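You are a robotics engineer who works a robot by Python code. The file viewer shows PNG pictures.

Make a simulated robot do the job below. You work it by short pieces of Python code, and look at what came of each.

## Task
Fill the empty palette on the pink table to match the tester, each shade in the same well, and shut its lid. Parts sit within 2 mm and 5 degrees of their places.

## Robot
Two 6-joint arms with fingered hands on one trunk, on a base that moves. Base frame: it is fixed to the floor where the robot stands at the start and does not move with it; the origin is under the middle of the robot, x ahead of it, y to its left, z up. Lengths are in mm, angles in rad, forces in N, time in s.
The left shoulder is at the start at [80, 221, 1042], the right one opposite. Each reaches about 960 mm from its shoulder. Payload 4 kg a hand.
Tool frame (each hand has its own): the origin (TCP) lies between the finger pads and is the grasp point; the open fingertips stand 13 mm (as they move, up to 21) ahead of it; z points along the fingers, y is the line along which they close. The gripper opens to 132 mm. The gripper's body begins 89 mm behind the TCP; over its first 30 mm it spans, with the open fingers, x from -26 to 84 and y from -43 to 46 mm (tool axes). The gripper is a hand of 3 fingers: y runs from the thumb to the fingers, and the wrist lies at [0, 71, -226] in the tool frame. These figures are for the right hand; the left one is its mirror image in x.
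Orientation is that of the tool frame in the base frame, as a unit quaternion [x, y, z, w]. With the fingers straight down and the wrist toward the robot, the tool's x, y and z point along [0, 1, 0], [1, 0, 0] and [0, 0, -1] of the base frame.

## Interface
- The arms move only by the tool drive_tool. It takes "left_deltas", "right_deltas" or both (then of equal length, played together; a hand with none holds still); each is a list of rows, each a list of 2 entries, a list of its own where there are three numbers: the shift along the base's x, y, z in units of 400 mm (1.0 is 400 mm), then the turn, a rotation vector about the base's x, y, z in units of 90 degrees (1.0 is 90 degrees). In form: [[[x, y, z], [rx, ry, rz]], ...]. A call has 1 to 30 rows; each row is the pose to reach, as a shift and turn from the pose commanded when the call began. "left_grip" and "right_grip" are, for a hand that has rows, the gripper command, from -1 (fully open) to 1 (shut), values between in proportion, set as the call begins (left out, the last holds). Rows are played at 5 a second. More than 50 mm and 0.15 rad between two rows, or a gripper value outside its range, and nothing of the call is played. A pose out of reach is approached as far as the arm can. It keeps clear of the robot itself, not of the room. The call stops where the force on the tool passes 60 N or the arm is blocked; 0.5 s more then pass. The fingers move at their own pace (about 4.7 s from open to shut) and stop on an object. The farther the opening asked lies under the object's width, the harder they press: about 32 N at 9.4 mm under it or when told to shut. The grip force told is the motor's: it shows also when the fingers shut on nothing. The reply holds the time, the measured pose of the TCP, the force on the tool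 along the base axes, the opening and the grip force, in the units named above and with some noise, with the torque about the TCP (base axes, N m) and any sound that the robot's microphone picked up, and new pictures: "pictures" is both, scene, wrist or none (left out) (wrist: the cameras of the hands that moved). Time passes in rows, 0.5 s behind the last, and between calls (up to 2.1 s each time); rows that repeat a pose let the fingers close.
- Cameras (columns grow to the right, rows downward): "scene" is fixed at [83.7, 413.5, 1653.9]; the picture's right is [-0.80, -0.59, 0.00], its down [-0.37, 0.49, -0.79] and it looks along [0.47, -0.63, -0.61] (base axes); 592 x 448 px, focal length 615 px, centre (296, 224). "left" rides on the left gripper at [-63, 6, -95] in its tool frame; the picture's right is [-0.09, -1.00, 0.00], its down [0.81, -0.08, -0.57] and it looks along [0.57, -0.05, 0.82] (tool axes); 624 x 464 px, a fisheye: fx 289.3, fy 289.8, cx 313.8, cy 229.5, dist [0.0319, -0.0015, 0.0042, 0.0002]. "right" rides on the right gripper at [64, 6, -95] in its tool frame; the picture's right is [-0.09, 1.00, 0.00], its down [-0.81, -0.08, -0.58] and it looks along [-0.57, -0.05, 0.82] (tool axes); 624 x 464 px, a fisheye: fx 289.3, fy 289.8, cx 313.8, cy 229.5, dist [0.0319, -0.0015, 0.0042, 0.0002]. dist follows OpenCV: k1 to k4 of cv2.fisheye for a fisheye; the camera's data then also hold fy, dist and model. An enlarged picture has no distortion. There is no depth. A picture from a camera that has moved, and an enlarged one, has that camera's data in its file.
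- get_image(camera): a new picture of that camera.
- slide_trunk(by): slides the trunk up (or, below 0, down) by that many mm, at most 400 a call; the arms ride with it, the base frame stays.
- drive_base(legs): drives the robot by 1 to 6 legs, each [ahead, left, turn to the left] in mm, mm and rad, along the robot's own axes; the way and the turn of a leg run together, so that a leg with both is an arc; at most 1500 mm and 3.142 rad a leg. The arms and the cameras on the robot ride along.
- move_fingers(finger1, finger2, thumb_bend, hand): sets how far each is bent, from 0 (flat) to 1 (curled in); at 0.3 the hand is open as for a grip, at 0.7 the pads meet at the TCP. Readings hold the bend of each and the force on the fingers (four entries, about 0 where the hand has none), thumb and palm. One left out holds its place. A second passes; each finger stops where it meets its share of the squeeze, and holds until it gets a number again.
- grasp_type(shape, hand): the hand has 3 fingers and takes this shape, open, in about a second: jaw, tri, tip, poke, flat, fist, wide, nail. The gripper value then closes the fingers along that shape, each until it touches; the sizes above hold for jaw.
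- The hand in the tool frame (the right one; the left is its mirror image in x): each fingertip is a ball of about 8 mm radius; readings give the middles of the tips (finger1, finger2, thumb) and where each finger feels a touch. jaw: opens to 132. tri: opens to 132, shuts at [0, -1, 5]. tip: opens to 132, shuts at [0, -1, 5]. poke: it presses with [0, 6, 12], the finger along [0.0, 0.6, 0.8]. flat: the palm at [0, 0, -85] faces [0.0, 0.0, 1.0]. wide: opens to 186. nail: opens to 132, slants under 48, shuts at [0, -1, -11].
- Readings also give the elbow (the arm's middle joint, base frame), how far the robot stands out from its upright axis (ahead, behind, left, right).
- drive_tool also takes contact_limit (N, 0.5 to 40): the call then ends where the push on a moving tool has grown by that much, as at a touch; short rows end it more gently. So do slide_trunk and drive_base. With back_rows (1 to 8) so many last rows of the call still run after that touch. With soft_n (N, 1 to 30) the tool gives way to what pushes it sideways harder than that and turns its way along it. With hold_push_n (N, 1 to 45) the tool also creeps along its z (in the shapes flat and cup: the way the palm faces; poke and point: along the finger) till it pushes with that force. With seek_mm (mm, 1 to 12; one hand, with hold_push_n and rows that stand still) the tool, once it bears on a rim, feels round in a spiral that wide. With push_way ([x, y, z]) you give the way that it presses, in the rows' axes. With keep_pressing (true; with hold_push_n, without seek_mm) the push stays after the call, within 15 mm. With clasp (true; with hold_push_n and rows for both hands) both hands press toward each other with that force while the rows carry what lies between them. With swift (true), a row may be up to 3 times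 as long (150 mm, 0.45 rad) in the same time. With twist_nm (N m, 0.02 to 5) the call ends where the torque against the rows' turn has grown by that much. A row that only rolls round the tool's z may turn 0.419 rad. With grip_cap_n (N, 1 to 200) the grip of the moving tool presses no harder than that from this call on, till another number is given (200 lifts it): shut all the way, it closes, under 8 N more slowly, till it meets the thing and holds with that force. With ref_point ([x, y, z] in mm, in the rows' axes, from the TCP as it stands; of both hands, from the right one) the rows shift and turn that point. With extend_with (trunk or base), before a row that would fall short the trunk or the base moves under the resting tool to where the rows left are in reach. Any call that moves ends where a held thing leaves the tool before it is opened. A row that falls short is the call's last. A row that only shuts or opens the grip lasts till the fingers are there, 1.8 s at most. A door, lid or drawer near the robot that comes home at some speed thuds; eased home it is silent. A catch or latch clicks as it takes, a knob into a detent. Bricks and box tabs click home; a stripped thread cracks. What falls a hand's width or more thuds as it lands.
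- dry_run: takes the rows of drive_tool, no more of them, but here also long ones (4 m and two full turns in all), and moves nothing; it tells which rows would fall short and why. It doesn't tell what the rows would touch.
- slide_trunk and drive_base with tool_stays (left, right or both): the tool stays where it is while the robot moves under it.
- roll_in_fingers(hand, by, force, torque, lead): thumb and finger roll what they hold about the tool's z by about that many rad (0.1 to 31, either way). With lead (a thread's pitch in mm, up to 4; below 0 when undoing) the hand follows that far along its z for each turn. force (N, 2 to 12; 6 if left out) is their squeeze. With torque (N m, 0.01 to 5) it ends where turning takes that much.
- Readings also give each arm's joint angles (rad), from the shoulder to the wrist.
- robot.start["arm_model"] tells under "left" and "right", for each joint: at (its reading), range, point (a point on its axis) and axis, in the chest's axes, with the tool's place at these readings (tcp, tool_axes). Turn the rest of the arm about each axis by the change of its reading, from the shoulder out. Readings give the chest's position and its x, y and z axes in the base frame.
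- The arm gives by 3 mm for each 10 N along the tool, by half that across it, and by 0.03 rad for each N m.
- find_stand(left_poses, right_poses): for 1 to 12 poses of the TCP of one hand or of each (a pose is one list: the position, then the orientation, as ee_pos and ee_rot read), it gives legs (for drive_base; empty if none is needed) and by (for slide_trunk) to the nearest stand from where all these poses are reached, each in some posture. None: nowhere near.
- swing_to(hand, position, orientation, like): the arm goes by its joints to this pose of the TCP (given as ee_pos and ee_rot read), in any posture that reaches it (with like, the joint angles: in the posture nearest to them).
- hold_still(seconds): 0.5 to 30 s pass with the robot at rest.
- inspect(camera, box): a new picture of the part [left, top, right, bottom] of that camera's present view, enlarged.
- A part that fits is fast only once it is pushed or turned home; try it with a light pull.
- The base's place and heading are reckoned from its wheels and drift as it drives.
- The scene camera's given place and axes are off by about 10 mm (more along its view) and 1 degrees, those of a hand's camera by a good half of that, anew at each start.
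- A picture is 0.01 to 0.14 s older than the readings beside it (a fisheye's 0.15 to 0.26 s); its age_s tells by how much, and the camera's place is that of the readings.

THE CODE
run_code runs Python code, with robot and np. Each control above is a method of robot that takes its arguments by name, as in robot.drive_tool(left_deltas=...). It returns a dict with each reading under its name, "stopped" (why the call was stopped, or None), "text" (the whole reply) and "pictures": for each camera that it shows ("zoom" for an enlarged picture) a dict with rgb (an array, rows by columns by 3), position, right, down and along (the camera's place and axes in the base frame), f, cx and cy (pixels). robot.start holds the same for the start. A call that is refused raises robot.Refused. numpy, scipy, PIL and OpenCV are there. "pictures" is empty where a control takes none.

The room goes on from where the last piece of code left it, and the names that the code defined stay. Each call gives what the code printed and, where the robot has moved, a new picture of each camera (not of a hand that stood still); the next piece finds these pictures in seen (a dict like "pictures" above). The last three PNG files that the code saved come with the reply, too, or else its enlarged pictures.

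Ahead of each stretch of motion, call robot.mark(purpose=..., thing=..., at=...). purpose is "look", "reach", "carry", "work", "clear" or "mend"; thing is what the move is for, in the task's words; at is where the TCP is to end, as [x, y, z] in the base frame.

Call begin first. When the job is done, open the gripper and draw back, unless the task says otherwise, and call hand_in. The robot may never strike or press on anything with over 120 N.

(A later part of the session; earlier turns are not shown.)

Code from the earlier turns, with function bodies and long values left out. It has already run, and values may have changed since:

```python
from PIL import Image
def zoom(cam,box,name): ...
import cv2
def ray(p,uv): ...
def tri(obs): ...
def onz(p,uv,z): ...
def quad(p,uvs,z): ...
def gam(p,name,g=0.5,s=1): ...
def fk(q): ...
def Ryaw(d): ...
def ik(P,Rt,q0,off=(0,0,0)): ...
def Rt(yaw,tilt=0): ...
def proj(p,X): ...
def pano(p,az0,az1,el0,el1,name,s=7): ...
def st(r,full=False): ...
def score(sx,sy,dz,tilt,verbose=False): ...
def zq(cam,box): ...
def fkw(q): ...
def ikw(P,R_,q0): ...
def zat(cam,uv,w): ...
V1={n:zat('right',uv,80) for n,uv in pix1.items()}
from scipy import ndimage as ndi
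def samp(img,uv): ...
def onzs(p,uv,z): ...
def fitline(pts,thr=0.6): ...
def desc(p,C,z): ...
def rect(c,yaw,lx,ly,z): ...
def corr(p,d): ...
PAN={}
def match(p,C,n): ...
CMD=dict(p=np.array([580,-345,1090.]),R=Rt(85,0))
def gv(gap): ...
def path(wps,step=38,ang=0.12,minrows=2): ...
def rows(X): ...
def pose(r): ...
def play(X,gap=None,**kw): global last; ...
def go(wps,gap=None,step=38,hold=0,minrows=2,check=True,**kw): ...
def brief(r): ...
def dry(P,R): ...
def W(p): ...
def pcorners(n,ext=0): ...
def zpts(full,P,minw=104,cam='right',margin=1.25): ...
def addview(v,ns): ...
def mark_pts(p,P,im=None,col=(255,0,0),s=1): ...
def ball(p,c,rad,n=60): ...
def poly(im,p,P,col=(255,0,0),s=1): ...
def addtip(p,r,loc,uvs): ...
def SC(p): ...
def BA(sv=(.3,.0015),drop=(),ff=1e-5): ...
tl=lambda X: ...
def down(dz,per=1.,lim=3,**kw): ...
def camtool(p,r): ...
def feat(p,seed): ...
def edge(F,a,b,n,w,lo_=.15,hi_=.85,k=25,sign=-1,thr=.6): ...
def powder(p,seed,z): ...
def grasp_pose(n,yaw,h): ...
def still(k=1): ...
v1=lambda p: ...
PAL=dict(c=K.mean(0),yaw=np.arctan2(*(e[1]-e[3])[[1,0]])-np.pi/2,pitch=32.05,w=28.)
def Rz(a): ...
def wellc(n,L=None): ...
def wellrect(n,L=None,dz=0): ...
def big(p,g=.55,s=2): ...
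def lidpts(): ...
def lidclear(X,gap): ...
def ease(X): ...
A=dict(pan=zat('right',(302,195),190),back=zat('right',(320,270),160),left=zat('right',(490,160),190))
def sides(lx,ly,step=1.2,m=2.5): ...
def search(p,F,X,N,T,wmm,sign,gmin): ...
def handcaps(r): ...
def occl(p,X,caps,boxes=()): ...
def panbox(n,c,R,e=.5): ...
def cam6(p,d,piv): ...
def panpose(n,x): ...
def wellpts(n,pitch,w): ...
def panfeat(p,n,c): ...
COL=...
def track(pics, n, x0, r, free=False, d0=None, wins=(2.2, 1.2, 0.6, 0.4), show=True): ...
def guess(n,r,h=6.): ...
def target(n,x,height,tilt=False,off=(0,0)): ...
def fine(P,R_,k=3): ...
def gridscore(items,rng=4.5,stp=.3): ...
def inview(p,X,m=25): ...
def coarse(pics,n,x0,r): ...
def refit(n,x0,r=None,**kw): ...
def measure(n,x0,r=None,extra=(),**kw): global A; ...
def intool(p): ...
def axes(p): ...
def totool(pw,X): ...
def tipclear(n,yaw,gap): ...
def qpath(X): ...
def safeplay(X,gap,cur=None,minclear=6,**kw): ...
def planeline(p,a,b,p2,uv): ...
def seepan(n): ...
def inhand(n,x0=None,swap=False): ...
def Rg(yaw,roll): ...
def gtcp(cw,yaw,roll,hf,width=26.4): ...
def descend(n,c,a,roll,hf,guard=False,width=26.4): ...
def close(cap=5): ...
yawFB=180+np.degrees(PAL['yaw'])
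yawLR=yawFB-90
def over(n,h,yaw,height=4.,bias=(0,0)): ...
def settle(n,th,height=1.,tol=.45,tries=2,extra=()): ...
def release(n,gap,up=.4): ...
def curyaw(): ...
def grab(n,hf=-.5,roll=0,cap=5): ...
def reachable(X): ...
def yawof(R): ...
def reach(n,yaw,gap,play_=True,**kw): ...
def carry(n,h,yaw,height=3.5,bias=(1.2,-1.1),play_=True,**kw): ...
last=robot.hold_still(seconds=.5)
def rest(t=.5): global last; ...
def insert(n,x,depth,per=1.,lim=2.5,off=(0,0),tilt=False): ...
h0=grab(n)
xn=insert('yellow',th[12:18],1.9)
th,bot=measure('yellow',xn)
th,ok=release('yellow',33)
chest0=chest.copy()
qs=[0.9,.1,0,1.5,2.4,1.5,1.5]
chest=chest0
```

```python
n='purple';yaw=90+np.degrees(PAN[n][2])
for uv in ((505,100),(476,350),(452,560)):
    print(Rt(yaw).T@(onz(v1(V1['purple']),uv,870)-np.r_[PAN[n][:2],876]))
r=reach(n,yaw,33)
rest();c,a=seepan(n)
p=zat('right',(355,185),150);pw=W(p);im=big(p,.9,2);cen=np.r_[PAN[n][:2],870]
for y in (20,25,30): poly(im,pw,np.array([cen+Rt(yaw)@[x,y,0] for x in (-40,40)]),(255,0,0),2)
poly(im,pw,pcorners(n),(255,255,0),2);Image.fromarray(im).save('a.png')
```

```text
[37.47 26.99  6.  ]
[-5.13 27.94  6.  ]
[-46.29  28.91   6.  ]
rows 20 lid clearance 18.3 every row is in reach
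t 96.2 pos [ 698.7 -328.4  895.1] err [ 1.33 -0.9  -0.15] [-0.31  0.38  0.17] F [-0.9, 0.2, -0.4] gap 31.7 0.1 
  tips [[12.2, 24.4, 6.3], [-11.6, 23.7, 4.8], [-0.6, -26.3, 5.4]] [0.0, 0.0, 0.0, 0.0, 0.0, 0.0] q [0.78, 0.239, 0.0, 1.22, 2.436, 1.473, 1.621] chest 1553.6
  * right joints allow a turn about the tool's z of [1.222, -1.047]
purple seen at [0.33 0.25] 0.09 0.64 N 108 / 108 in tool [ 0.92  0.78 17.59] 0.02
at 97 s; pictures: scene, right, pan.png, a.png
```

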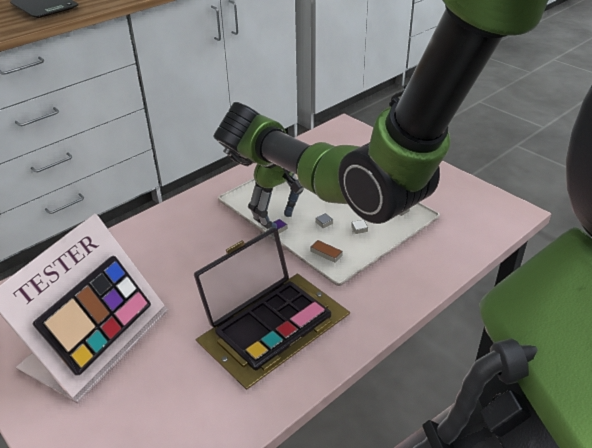

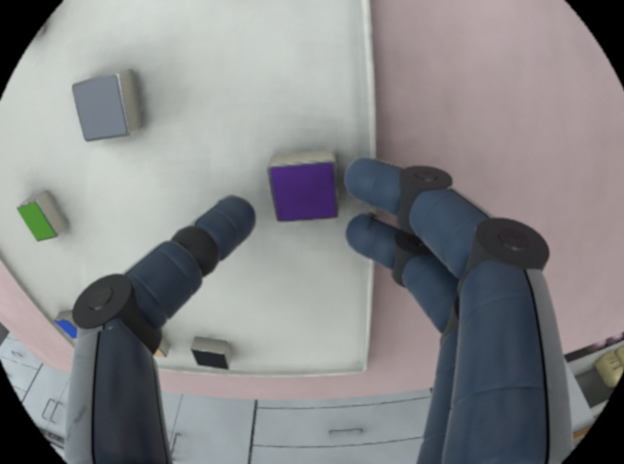

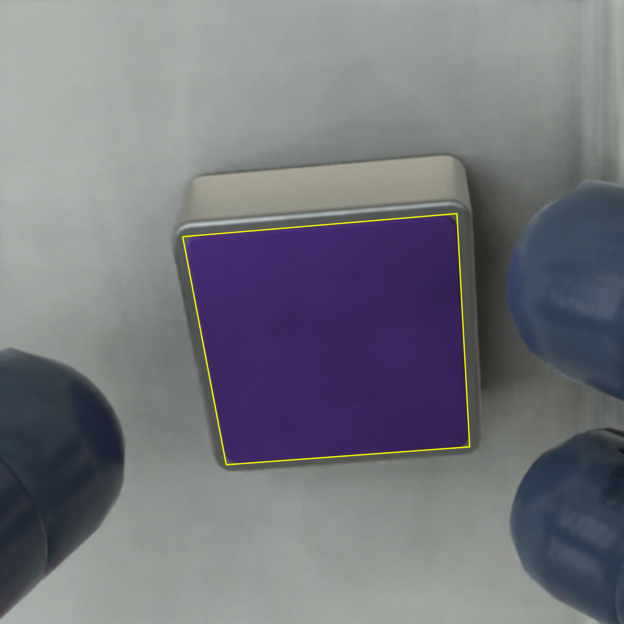

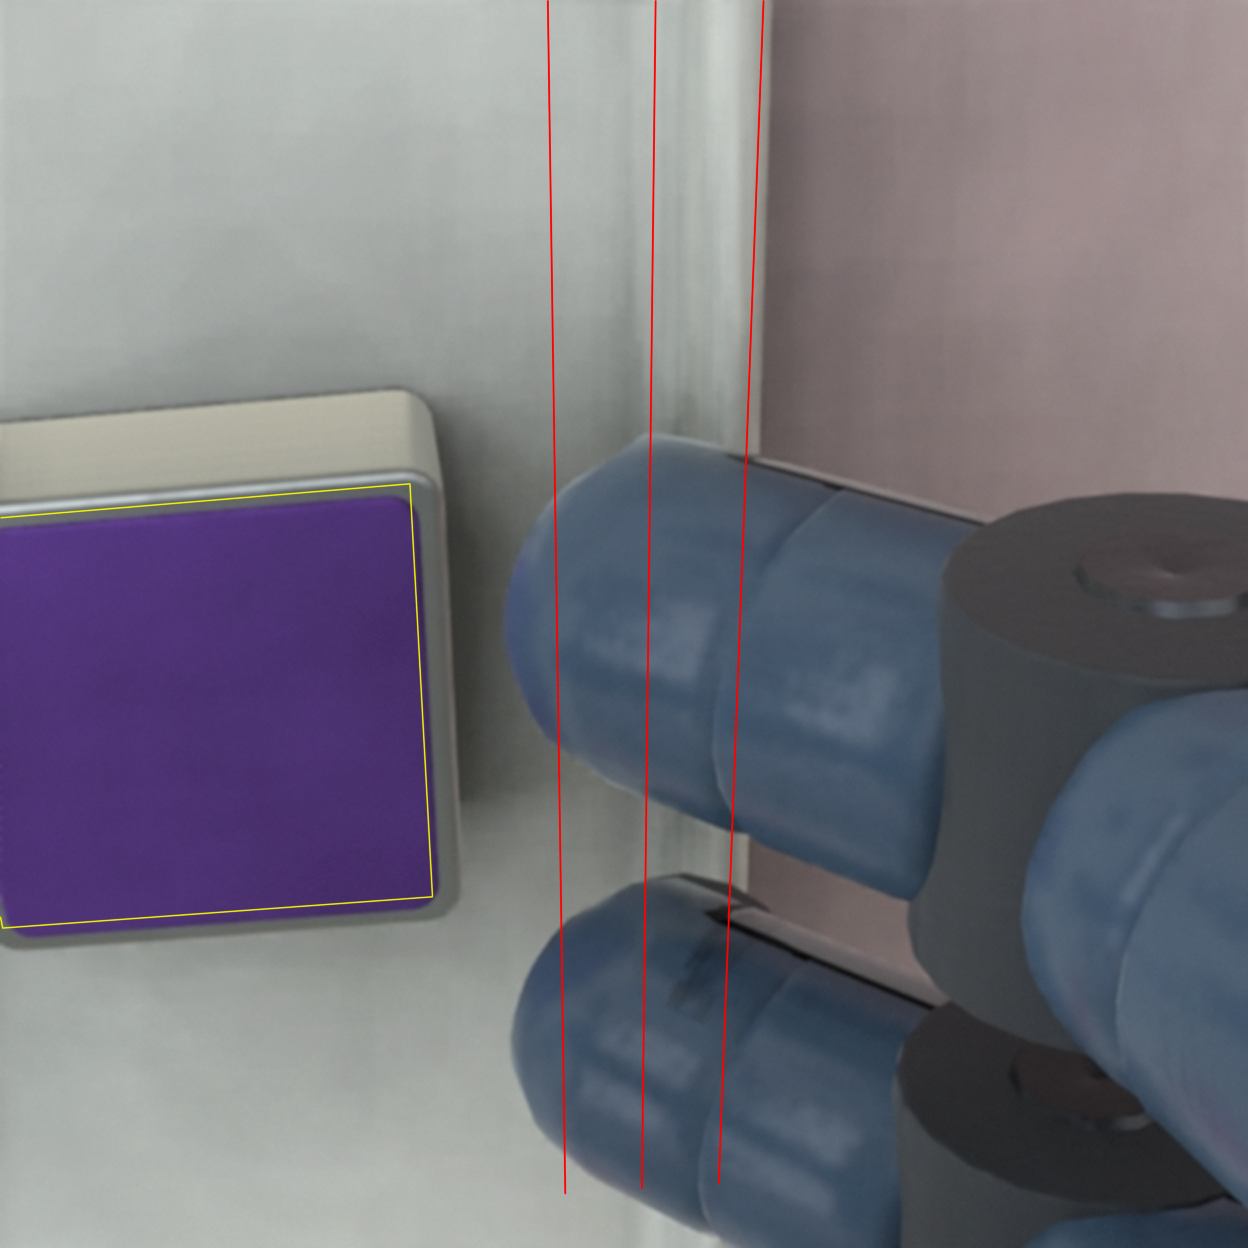

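```python
fy=np.mean([t[1] for t in last['right_fingertips'][:2]])
X=np.array([np.r_[CMD['p']+CMD['R']@(c+[0,y-fy,-z]),0,0,0] for y,z in ((22.5,13.5),(21.5,10),(20,8),(19.5,6.5),(19.5,5.3),(19.5,4.6))])
r=play(X,contact_limit=2.5);brief(r)
if not r['stopped']:
    r=close();h0,p=inhand('purple',[0,0,4.6,0,0,0]);Image.fromarray(p['rgb']).save('a.png')
    X=carry('purple',h0,yawLR,3,play_=False);print(lidclear(X,26),reachable(X))
```

```text
t 98.8 pos [ 695.6 -330.7  882.1] err [-0.13  0.31 -0.16] [-0.21  0.25  0.06] F [0.3, 0.5, -0.2] gap 31.7 0.0 
  tips [[12.2, 24.4, 6.3], [-11.6, 23.7, 4.8], [-0.6, -26.3, 5.4]] [0.1, 0.0, 0.1, 0.0, 0.0, 0.0] q [0.787, 0.244, 0.0, 1.178, 2.433, 1.438, 1.642] chest 1553.6
  * right joints allow a turn about the tool's z of [1.222, -1.047]
t 99.8 pos [ 695.4 -330.4  882.5] err [-0.33  0.61  0.24] [-0.19  0.36  0.06] F [-0.3, 0.0, 0.6] gap 22.9 4.9 
  tips [[12.6, 20.0, 4.8], [-11.7, 20.6, 5.5], [0.1, -19.4, 4.3]] [2.3, 2.1, 0.0, 0.0, 4.1, 0.1] q [0.787, 0.243, 0.0, 1.18, 2.433, 1.44, 1.642] chest 1553.6
  * left_mean force [-0.21, -0.27, -0.02]
  * right_mean force [-0.13, 0.08, 0.47]
  * right_touch [[10.6, 13.7, 6.2], [-12.3, 13.7, 5.4], [-0.4, -13.3, 5.3]]
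  * right joints allow a turn about the tool's z of [1.222, -1.047]
in hand [-1.35 -0.35  5.67] [-0.48 -0.58 -0.96] 114
26.969359389213004 True
at 100 s; pictures: scene, right, a.png
```

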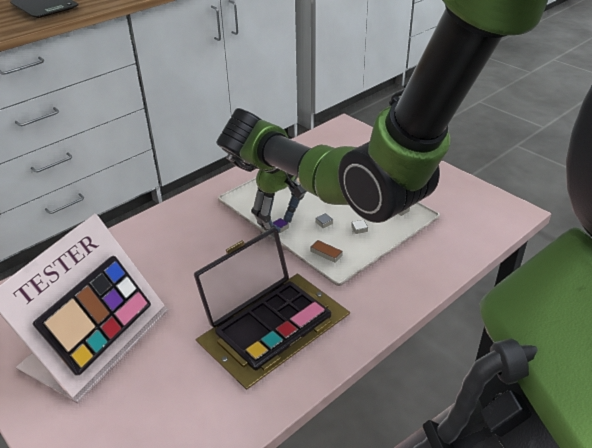

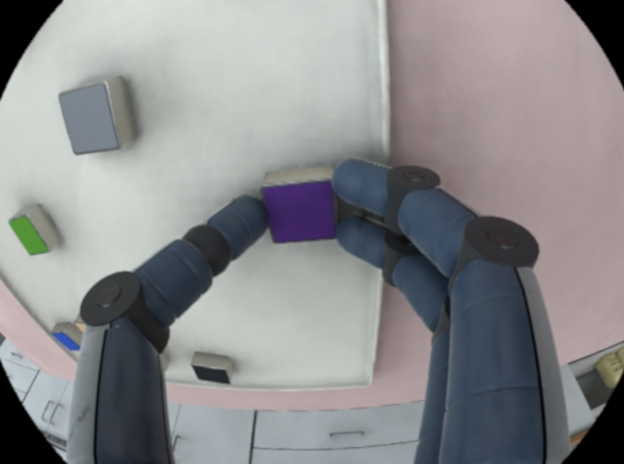

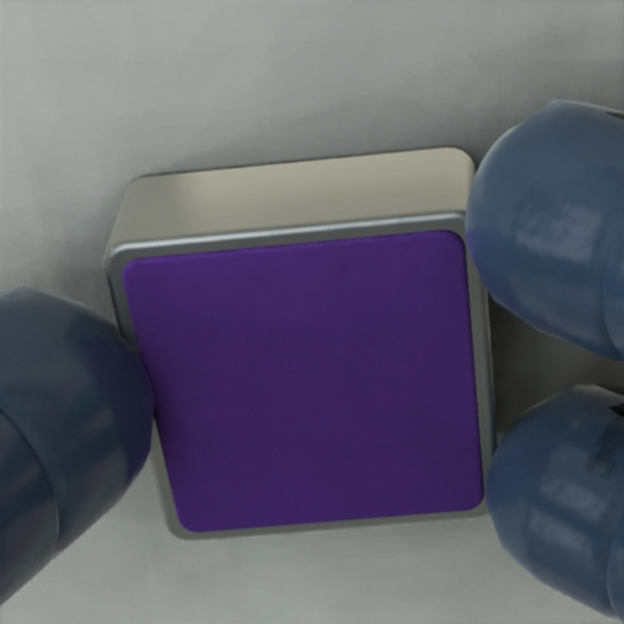

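```python
ROLL=[0]
def over(n,h,yaw,height=4.,bias=(0,0)):
    R_=Rg(yaw,ROLL[0])@Rz(-h[5]);return wellc(n)+Rz(PAL['yaw'])@np.r_[bias,height]-R_@(h[:3]+[0,0,12]),R_
def expect(height,off=(0,0)): a=np.radians(ROLL[0]);return np.array([off[0],off[1]-12*np.sin(a),height+12*np.cos(a),a,0,0])
ROLL[0]=3
r=carry('purple',h0,yawLR,height=3.5,bias=(1.,-1.))
rest()
h1,pb=inhand('purple',h0)
th,bot=measure('purple',expect(3.5))
```

```text
rows 13 lid clearance 27.9 every row is in reach
t 103.1 pos [ 534.8 -149.3  897.1] err [-0.11  1.07  0.23] [-0.24  0.04  0.22] F [-0.1, 0.5, -0.3] gap 22.8 4.9 
  tips [[12.2, 20.1, 6.4], [-11.7, 20.6, 5.5], [0.1, -19.4, 4.3]] [2.5, 2.0, 0.0, 0.0, 4.2, 0.1] q [0.337, -0.232, 0.0, 1.765, 2.543, 1.785, 1.932] chest 1551.2
  * right_touch [[11.2, 12.9, 7.8], [-12.4, 14.0, 5.7], [0.3, -13.1, 6.3]]
  * right joints allow a turn about the tool's z of [0.349, -1.222]
in hand [-1.37 -0.07  5.8 ] [ 0.16 -1.01 -1.23] 114
purple cam [0.11 2.03 0.09] [ 1.43 -1.72  0.1 ] scene [-0.03 -0.16 -0.87] pitch,w [32.03 27.62] med 0.18 N 924
  pan top(back,left,up) [ 0.13 -0.58 15.53] deg [ 2.72 -0.98  0.48] +- [0.08 0.04 0.14] [0.34 0.18 0.16] bottom [ 0.34 -0.01  3.55]
at 104 s; pictures: scene, right, track.png
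```

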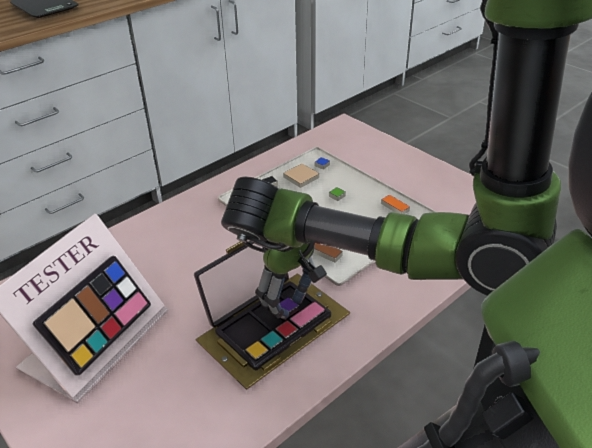

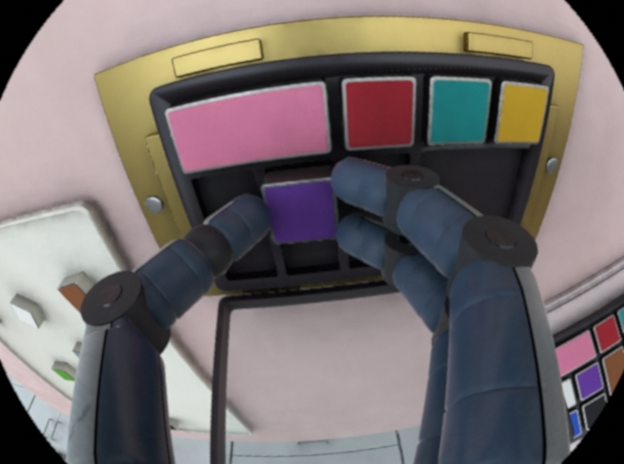

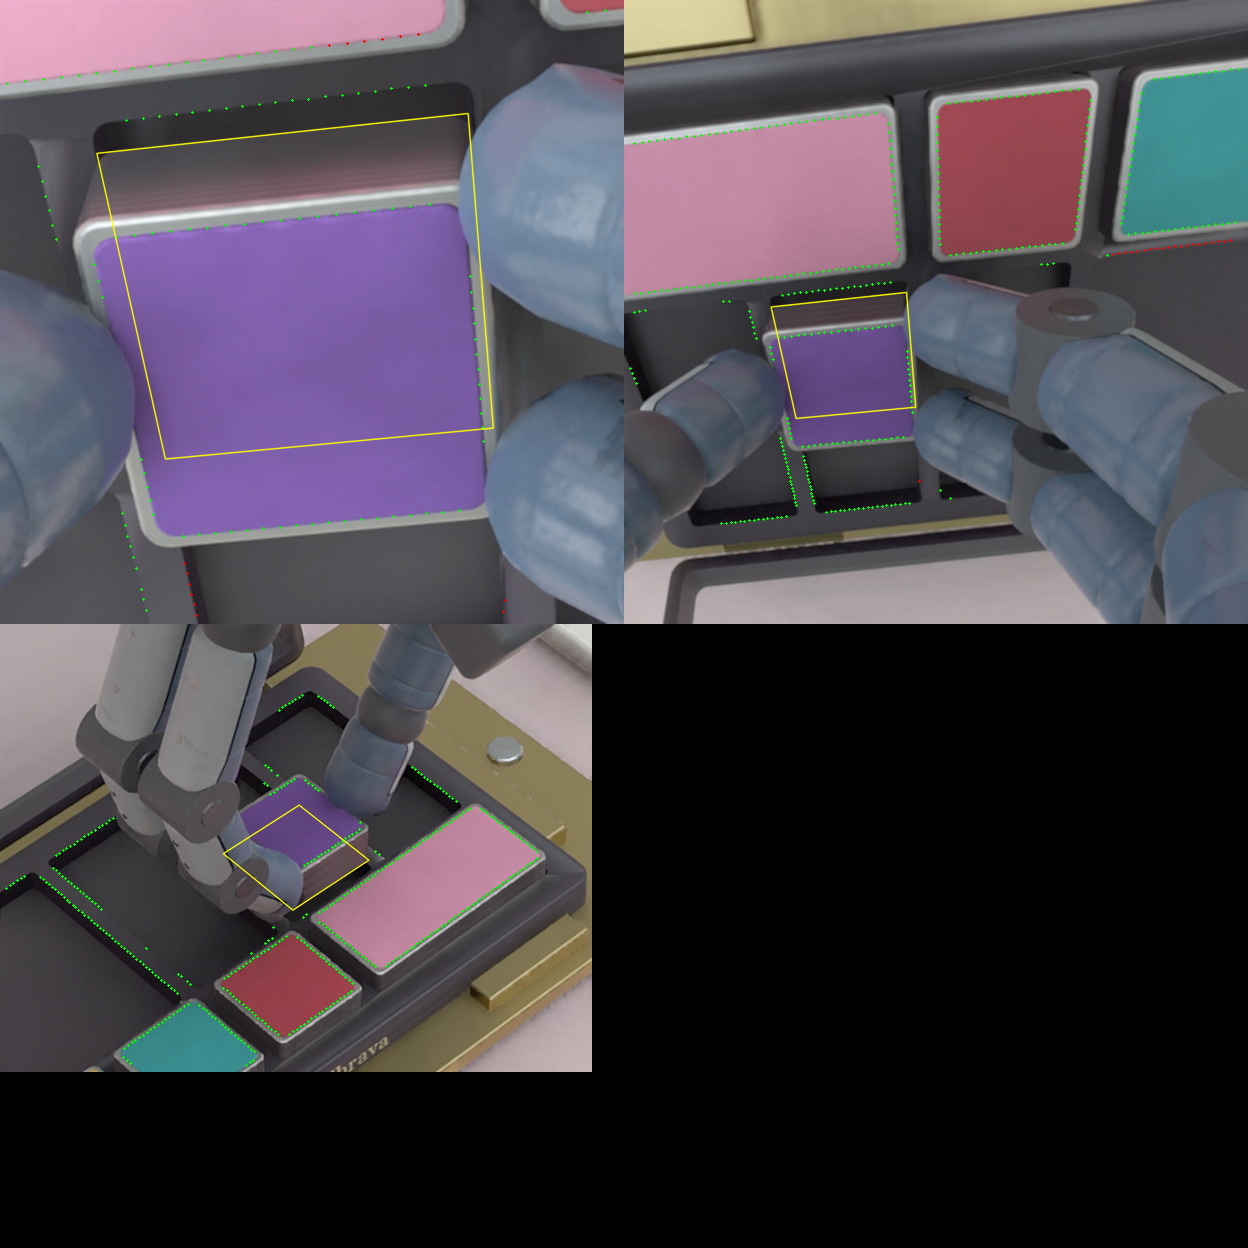

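```python
xn=insert('purple',th[12:18],1.8,off=(.1,0))
th,bot=measure('purple',xn)
if bot[2]<-.6 and not last['stopped']: th,ok=release('purple',33)
```

```text
t 104.8 pos [ 535.1 -150.2  892.5] err [0.44 0.1  0.98] [-0.1   0.27  0.12] F [-0.9, 0.5, 0.0] gap 22.8 4.7 
  tips [[12.2, 20.1, 6.4], [-11.7, 20.6, 5.5], [0.1, -19.4, 4.3]] [2.4, 2.1, 0.0, 0.0, 4.2, 0.0] q [0.337, -0.227, 0.0, 1.745, 2.545, 1.778, 1.948] chest 1551.2
  * right_touch [[10.6, 14.2, 6.7], [-11.9, 13.0, 6.2], [0.9, -12.9, 6.1]]
  * right joints allow a turn about the tool's z of [0.349, -1.222]
purple cam [0.16 1.2  1.44] [ 1.03 -2.26 -2.04] scene [-0.02 -0.15 -0.85] pitch,w [32.03 27.62] med 0.19 N 878
  pan top(back,left,up) [ 0.03 -0.3  12.13] deg [ 2.64 -1.06 -0.  ] +- [0.09 0.04 0.16] [0.36 0.2  0.17] bottom [0.25 0.25 0.15]
at 105 s; pictures: scene, right, track.png
```

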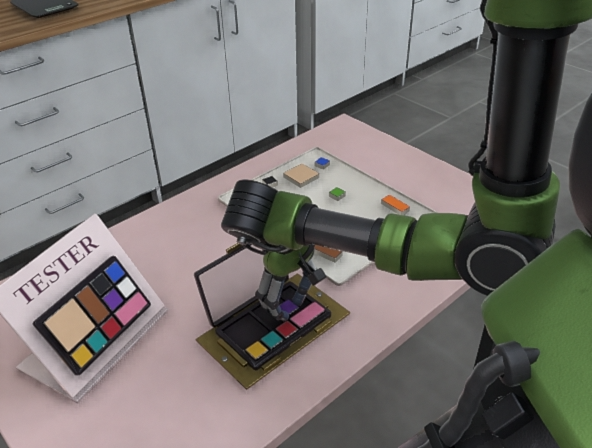

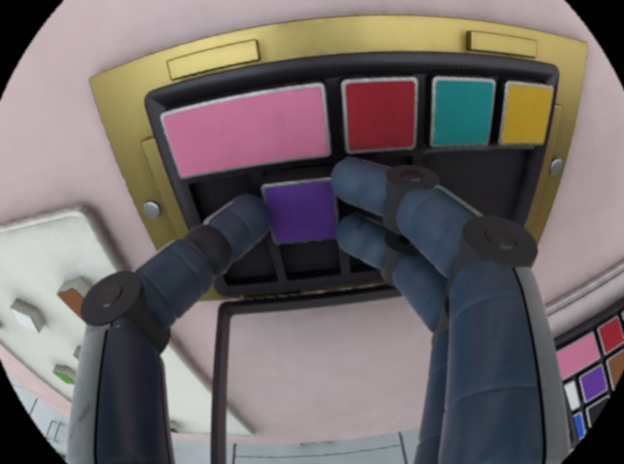

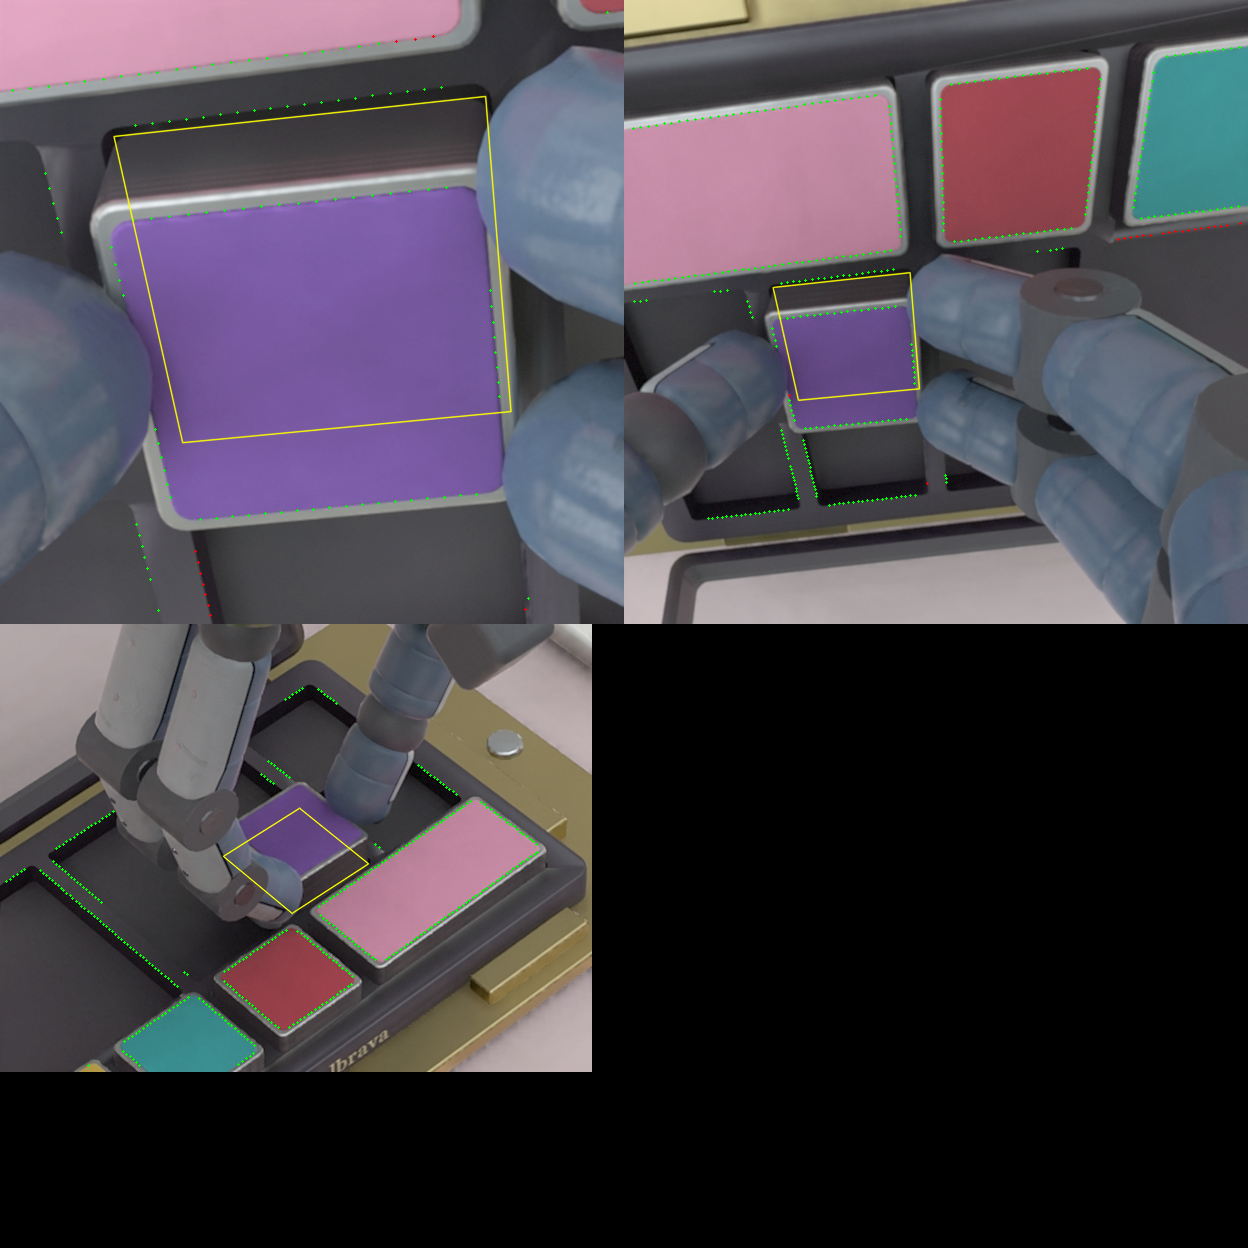

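```python
th,ok=release('purple',33,up=0)
if ok:
    n='white';r=reach(n,90+np.degrees(PAN[n][2]),35)
    rest();c,a=seepan(n)
```

```text
t 105.9 pos [ 535.  -150.3  892.5] err [0.34 0.   0.98] [-0.11  0.15  0.12] F [-0.1, -1.2, 0.9] gap 31.2 0.1 
  tips [[11.7, 25.4, 5.5], [-11.8, 25.6, 5.7], [-0.1, -24.7, 4.4]] [0.1, 0.0, 0.1, 0.0, 0.0, 0.0] q [0.337, -0.227, 0.0, 1.745, 2.545, 1.778, 1.948] chest 1551.2
  * left_mean force [-0.09, -0.2, -0.1]
  * right_mean force [-0.15, 0.12, -0.24]
  * right joints allow a turn about the tool's z of [0.349, -1.222]
purple cam [0.1  1.39 0.13] [ 1.1  -1.79 -1.75] scene [-0.01 -0.16 -0.86] pitch,w [32.03 27.62] med 0.2 N 1020
  pan top(back,left,up) [ 0.08 -0.43  5.76] deg [ 0.11 -0.38 -0.04] +- [0.06 0.03 0.1 ] [0.32 0.16 0.13] bottom [ 0.16 -0.41 -6.24]
seated
rows 13 lid clearance 15.0 every row is in reach
t 108.8 pos [ 563.4 -423.5  894.3] err [-0.16 -1.41 -0.95] [0.37 0.36 0.18] F [-0.4, 0.3, 0.1] gap 32.7 0.1 
  tips [[11.7, 25.4, 5.5], [-11.7, 26.5, 5.1], [0.5, -25.2, 4.6]] [0.0, 0.0, 0.0, 0.0, 0.1, 0.0] q [1.11, 0.077, 0.0, 1.431, 2.454, 1.595, 1.688] chest 1551.5
  * right joints allow a turn about the tool's z of [0.873, -1.222]
white seen at [ 0.74 -0.37] -0.0 1.05 N 108 / 108 in tool [ 0.87  1.12 18.04] 0.19
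at 109 s; pictures: scene, right, track.png, pan.png
```

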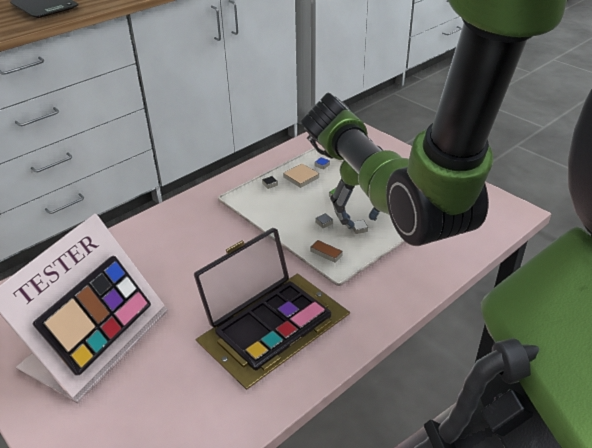

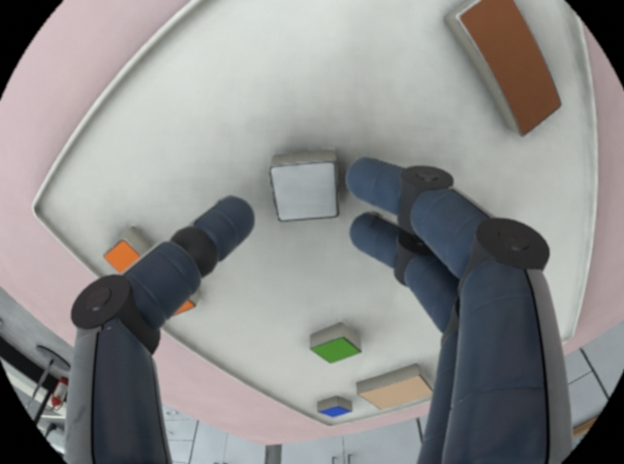

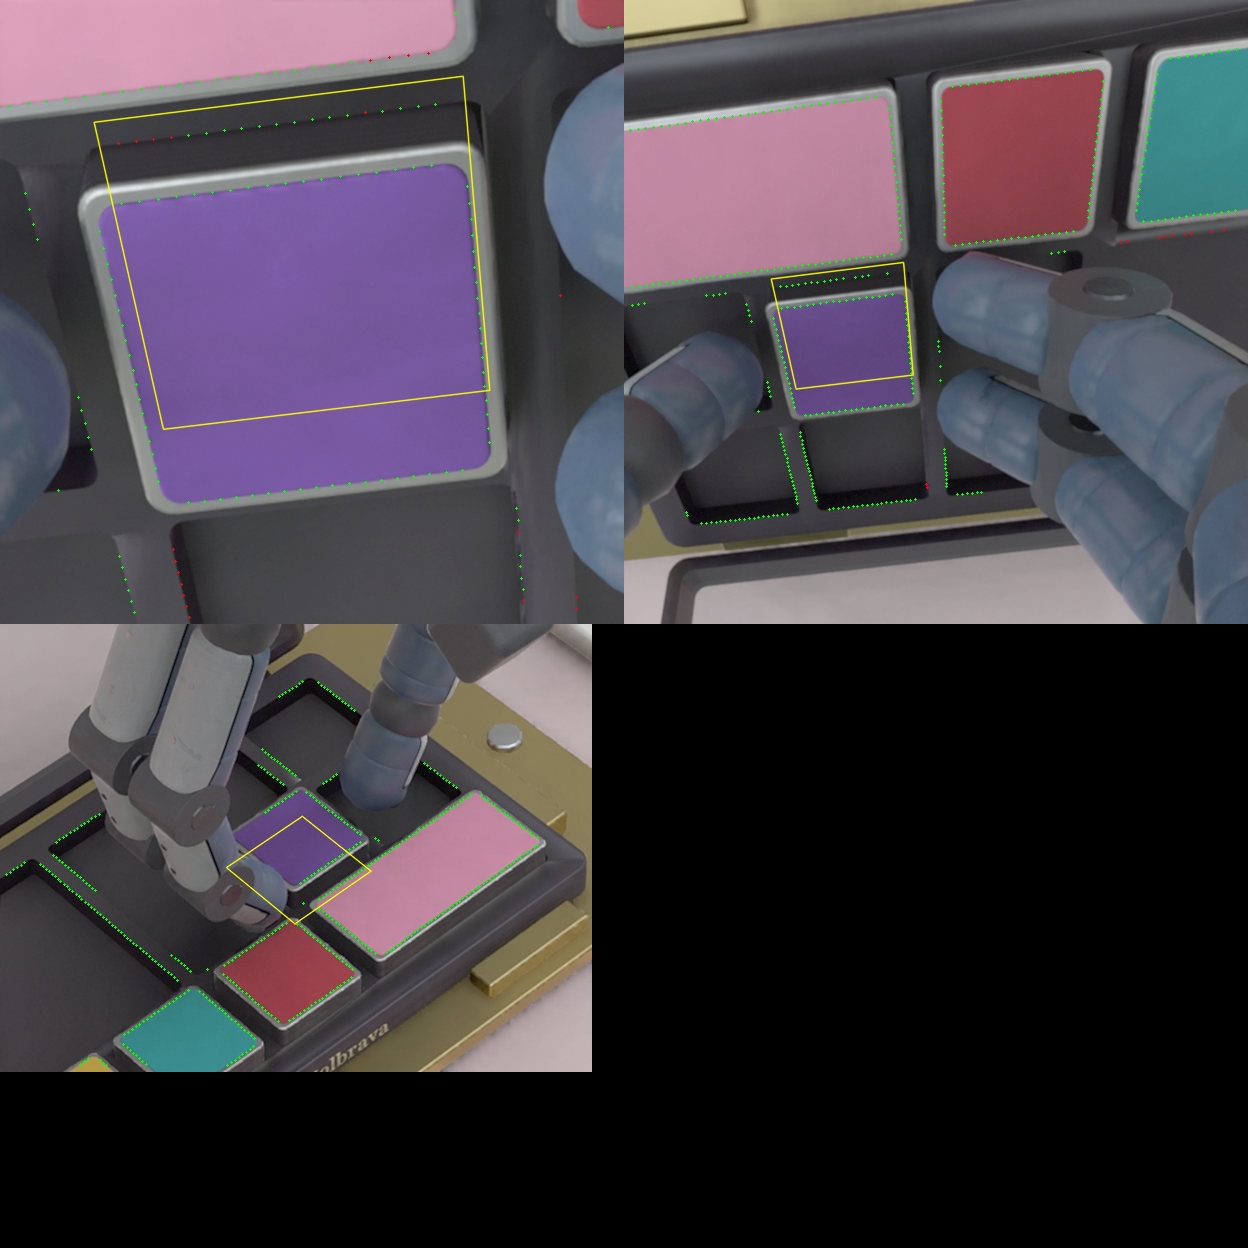

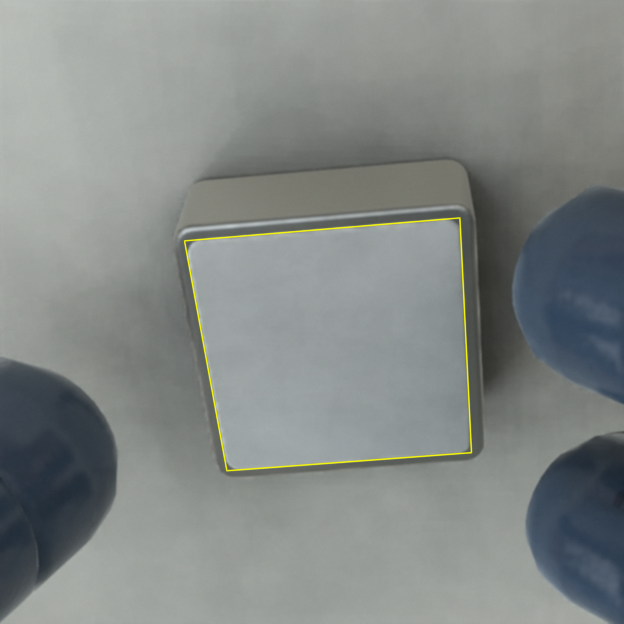

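```python
descend('white',c,a,0,.2);r=close()
h0,p=inhand('white',[0,0,5.3,0,0,0])
assert h0[2]<6.3 and abs(h0[0])<1.7
ROLL[0]=8
r=carry('white',h0,yawLR,height=5,bias=(.8,-1.))
rest()
h1,pb=inhand('white',h0)
th,bot=measure('white',expect(5))
Image.fromarray(big(A[-1],.8)).save('a.png')
```

```text
shift [  0.     1.42 -12.74]
t 110.8 pos [ 563.7 -422.   881.5] err [ 0.14 -1.33 -1.  ] [-0.07  0.15  0.01] F [-0.1, 0.1, 0.0] gap 32.7 0.1 
  tips [[11.7, 25.4, 5.5], [-11.7, 26.5, 5.1], [0.5, -25.2, 4.6]] [0.0, 0.0, 0.1, 0.0, 0.1, 0.0] q [1.103, 0.079, 0.0, 1.389, 2.45, 1.569, 1.728] chest 1551.5
  * right joints allow a turn about the tool's z of [0.873, -1.222]
t 111.8 pos [ 563.4 -422.   881.5] err [-0.16 -1.33 -1.  ] [0.04 0.11 0.01] F [-0.2, 0.7, 0.3] gap 23.3 5.2 
  tips [[11.4, 19.6, 4.8], [-11.2, 20.1, 5.4], [0.1, -20.2, 3.3]] [2.7, 2.4, 0.1, 0.1, 4.9, 0.1] q [1.103, 0.079, 0.0, 1.391, 2.45, 1.569, 1.724] chest 1551.5
  * left_mean force [0.13, 0.08, 0.21]
  * right_mean force [-0.07, -0.08, 0.19]
  * right_touch [[10.7, 13.0, 5.6], [-12.7, 13.0, 6.5], [0.8, -14.6, 6.2]]
  * right joints allow a turn about the tool's z of [0.873, -1.222]
in hand [ 0.82 -0.91  4.92] [-2.66 -5.81 -1.64] 114
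rows 12 lid clearance 25.0 every row is in reach
t 114.6 pos [ 530.5 -183.6  897.7] err [-0.42 -0.46  0.13] [-0.03  0.27  0.08] F [0.4, 0.2, -0.2] gap 23.1 4.6 
  tips [[11.4, 19.6, 4.8], [-11.2, 20.1, 5.4], [0.1, -20.2, 3.3]] [2.7, 2.4, 0.1, 0.0, 4.8, 0.1] q [0.522, -0.267, 0.0, 1.806, 2.601, 1.679, 1.794] chest 1551.2
  * right_touch [[11.0, 12.2, 5.9], [-11.7, 14.3, 6.3], [0.6, -13.3, 5.8]]
  * right joints allow a turn about the tool's z of [0.524, -1.047]
in hand [ 0.   -0.54  4.52] [ 0.6  -3.97  0.08] 106
white cam [-0.9   1.3  -0.17] [-2.93 -0.38  1.38] scene [ 0.02 -0.2  -0.89] pitch,w [32.03 27.62] med 0.19 N 917
  pan top(back,left,up) [ 1.5  -1.22 17.08] deg [10.53 -4.28 -0.08] +- [0.11 0.05 0.18] [0.46 0.25 0.21] bottom [2.4  0.96 5.32]
at 115 s; pictures: scene, right, track.png, a.png
```

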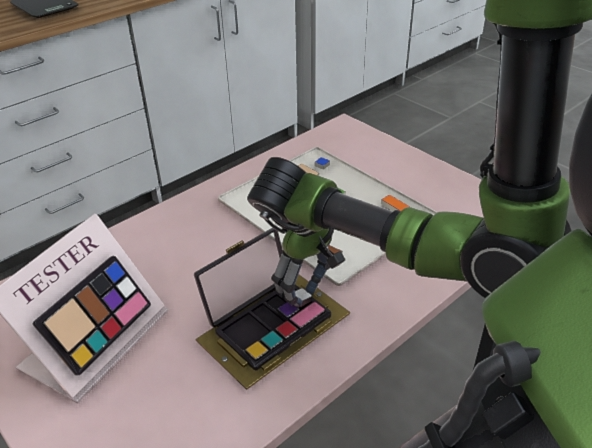

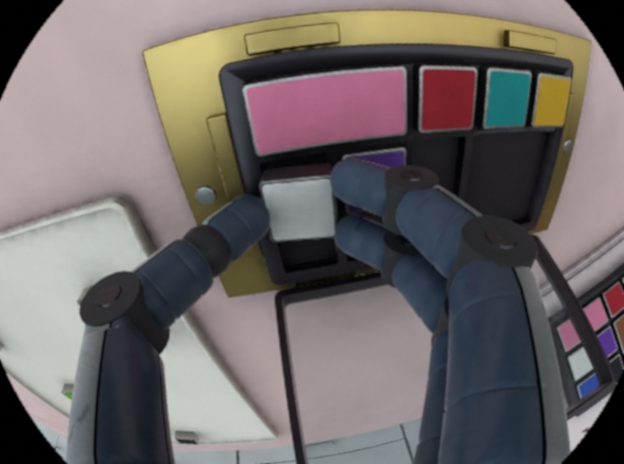

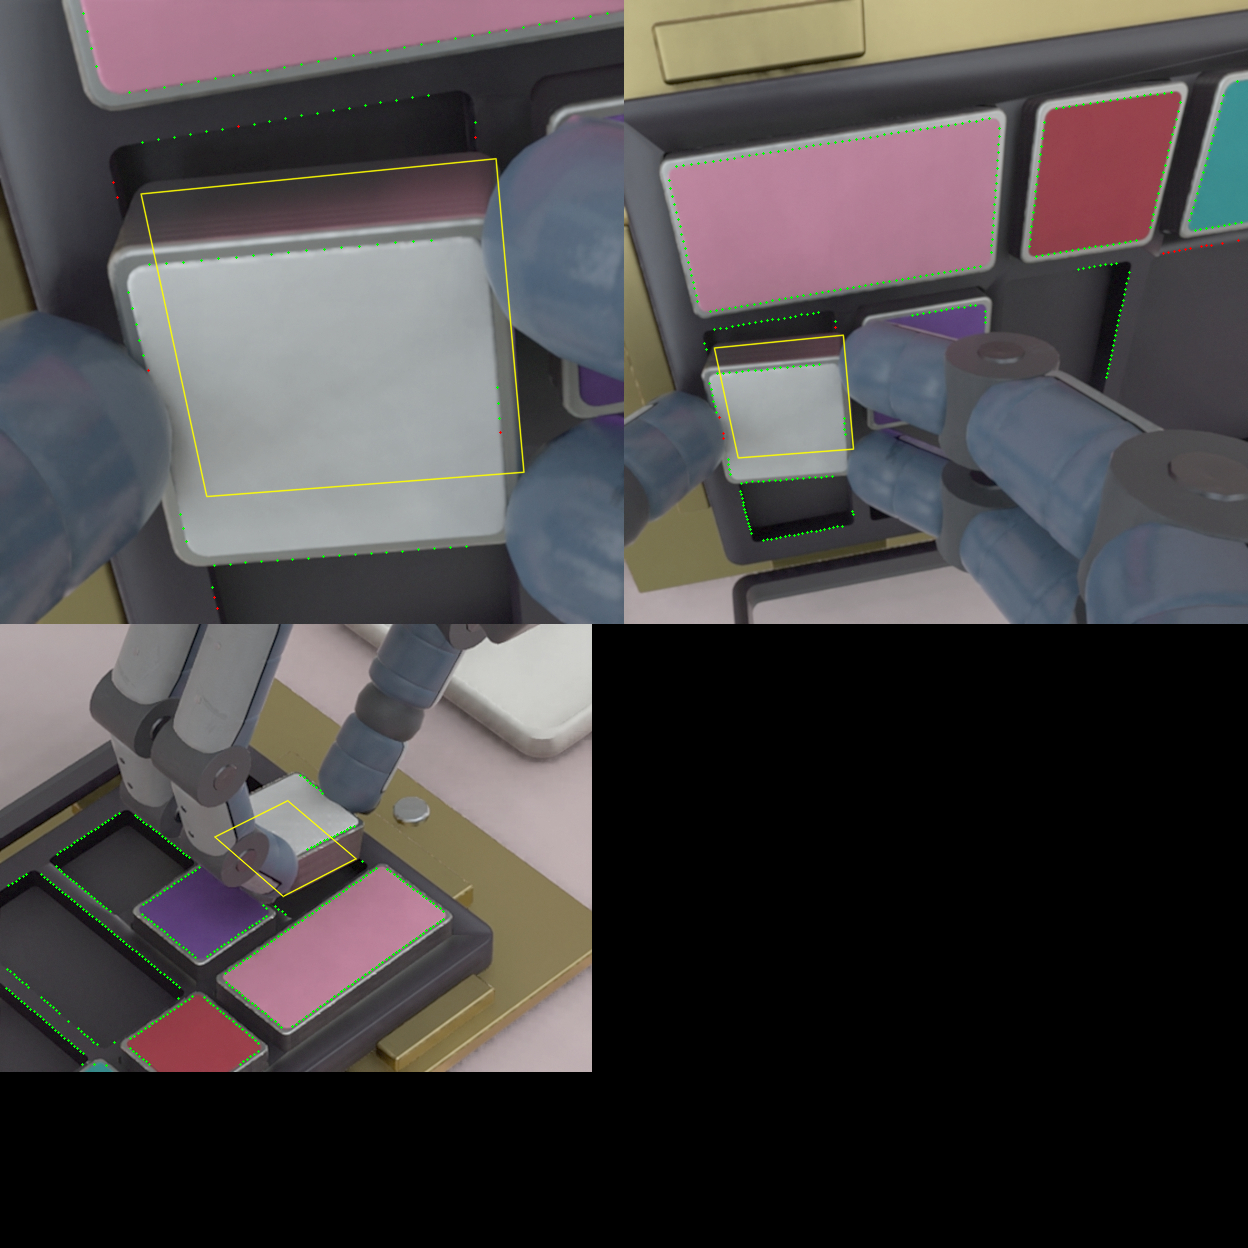

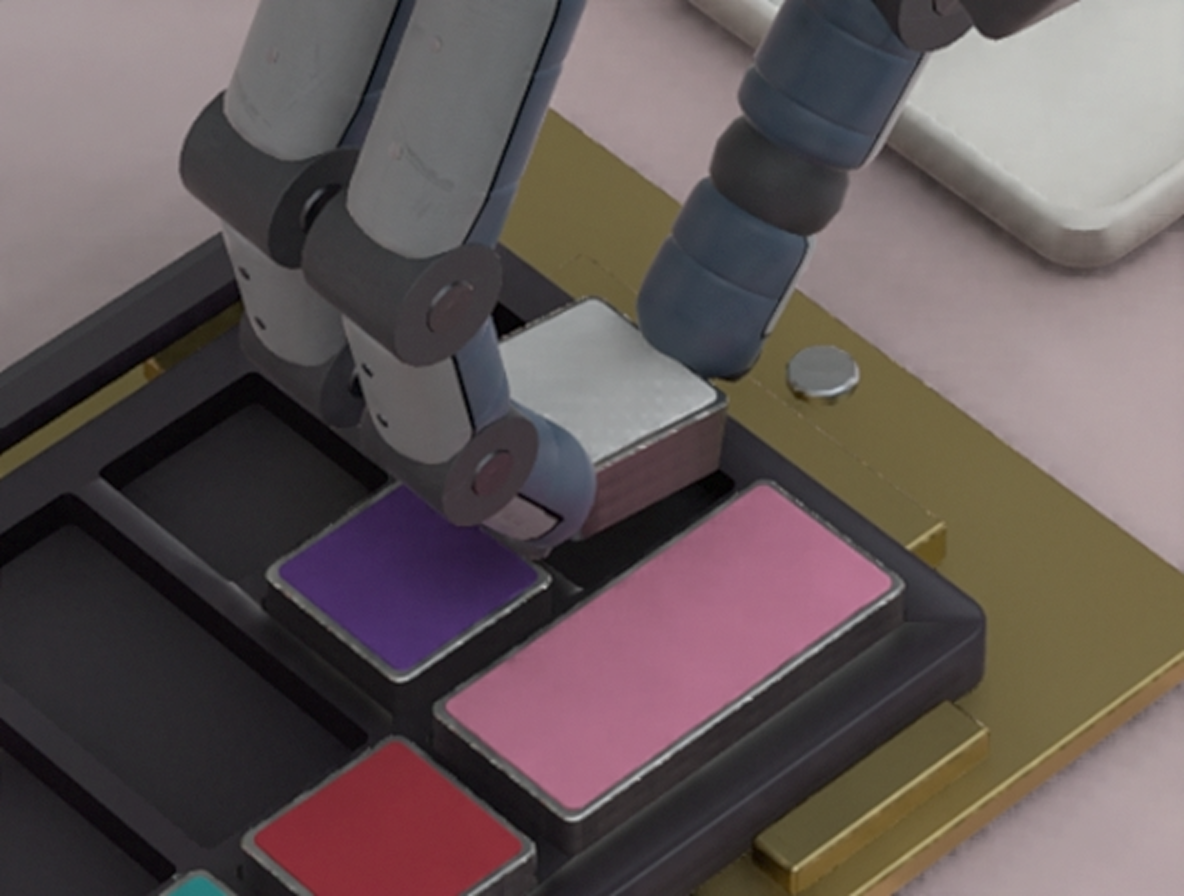

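```python
def panfeat(p,n,c):
    im=cv2.GaussianBlur(p['rgb'].astype(np.float32),(0,0),0.7)
    if n=='black':
        L=im.mean(2);return -np.clip(L,0,130)/60,im
    if n=='white':
        k=2 if im.shape[0]==448 else max(2,int(round(p['f']/350)))
        L=cv2.morphologyEx(im.mean(2),cv2.MORPH_OPEN,cv2.getStructuringElement(cv2.MORPH_ELLIPSE,(2*k+1,2*k+1)))
        M_=np.maximum(ndi.gaussian_filter(ndi.maximum_filter(L,12*k+1),k),90)
        return np.clip((L/M_-.55)/.4,0,1.2),im
    k=COL[n]-COL[n].mean();return (im-im.mean(2,keepdims=True))@k/(k@k),im
h1,pb=inhand('white',[0,-.5,5.3,0,0,0])
th,bot=refit('white',expect(5.3,(1,.5)))
```

```text
in hand [-0.22 -0.55  5.49] [-1.03 -1.39 -0.94] 112
white cam [-0.91  1.29 -0.16] [-2.93 -0.59  1.24] scene [ 0.1  -0.27 -1.  ] pitch,w [32.03 27.62] med 0.19 N 921
  pan top(back,left,up) [ 1.36 -1.16 16.73] deg [ 8.9  -1.06 -0.76] +- [0.1  0.05 0.17] [0.43 0.22 0.22] bottom [1.6  0.69 4.87]
at 115 s; pictures: track.png
```

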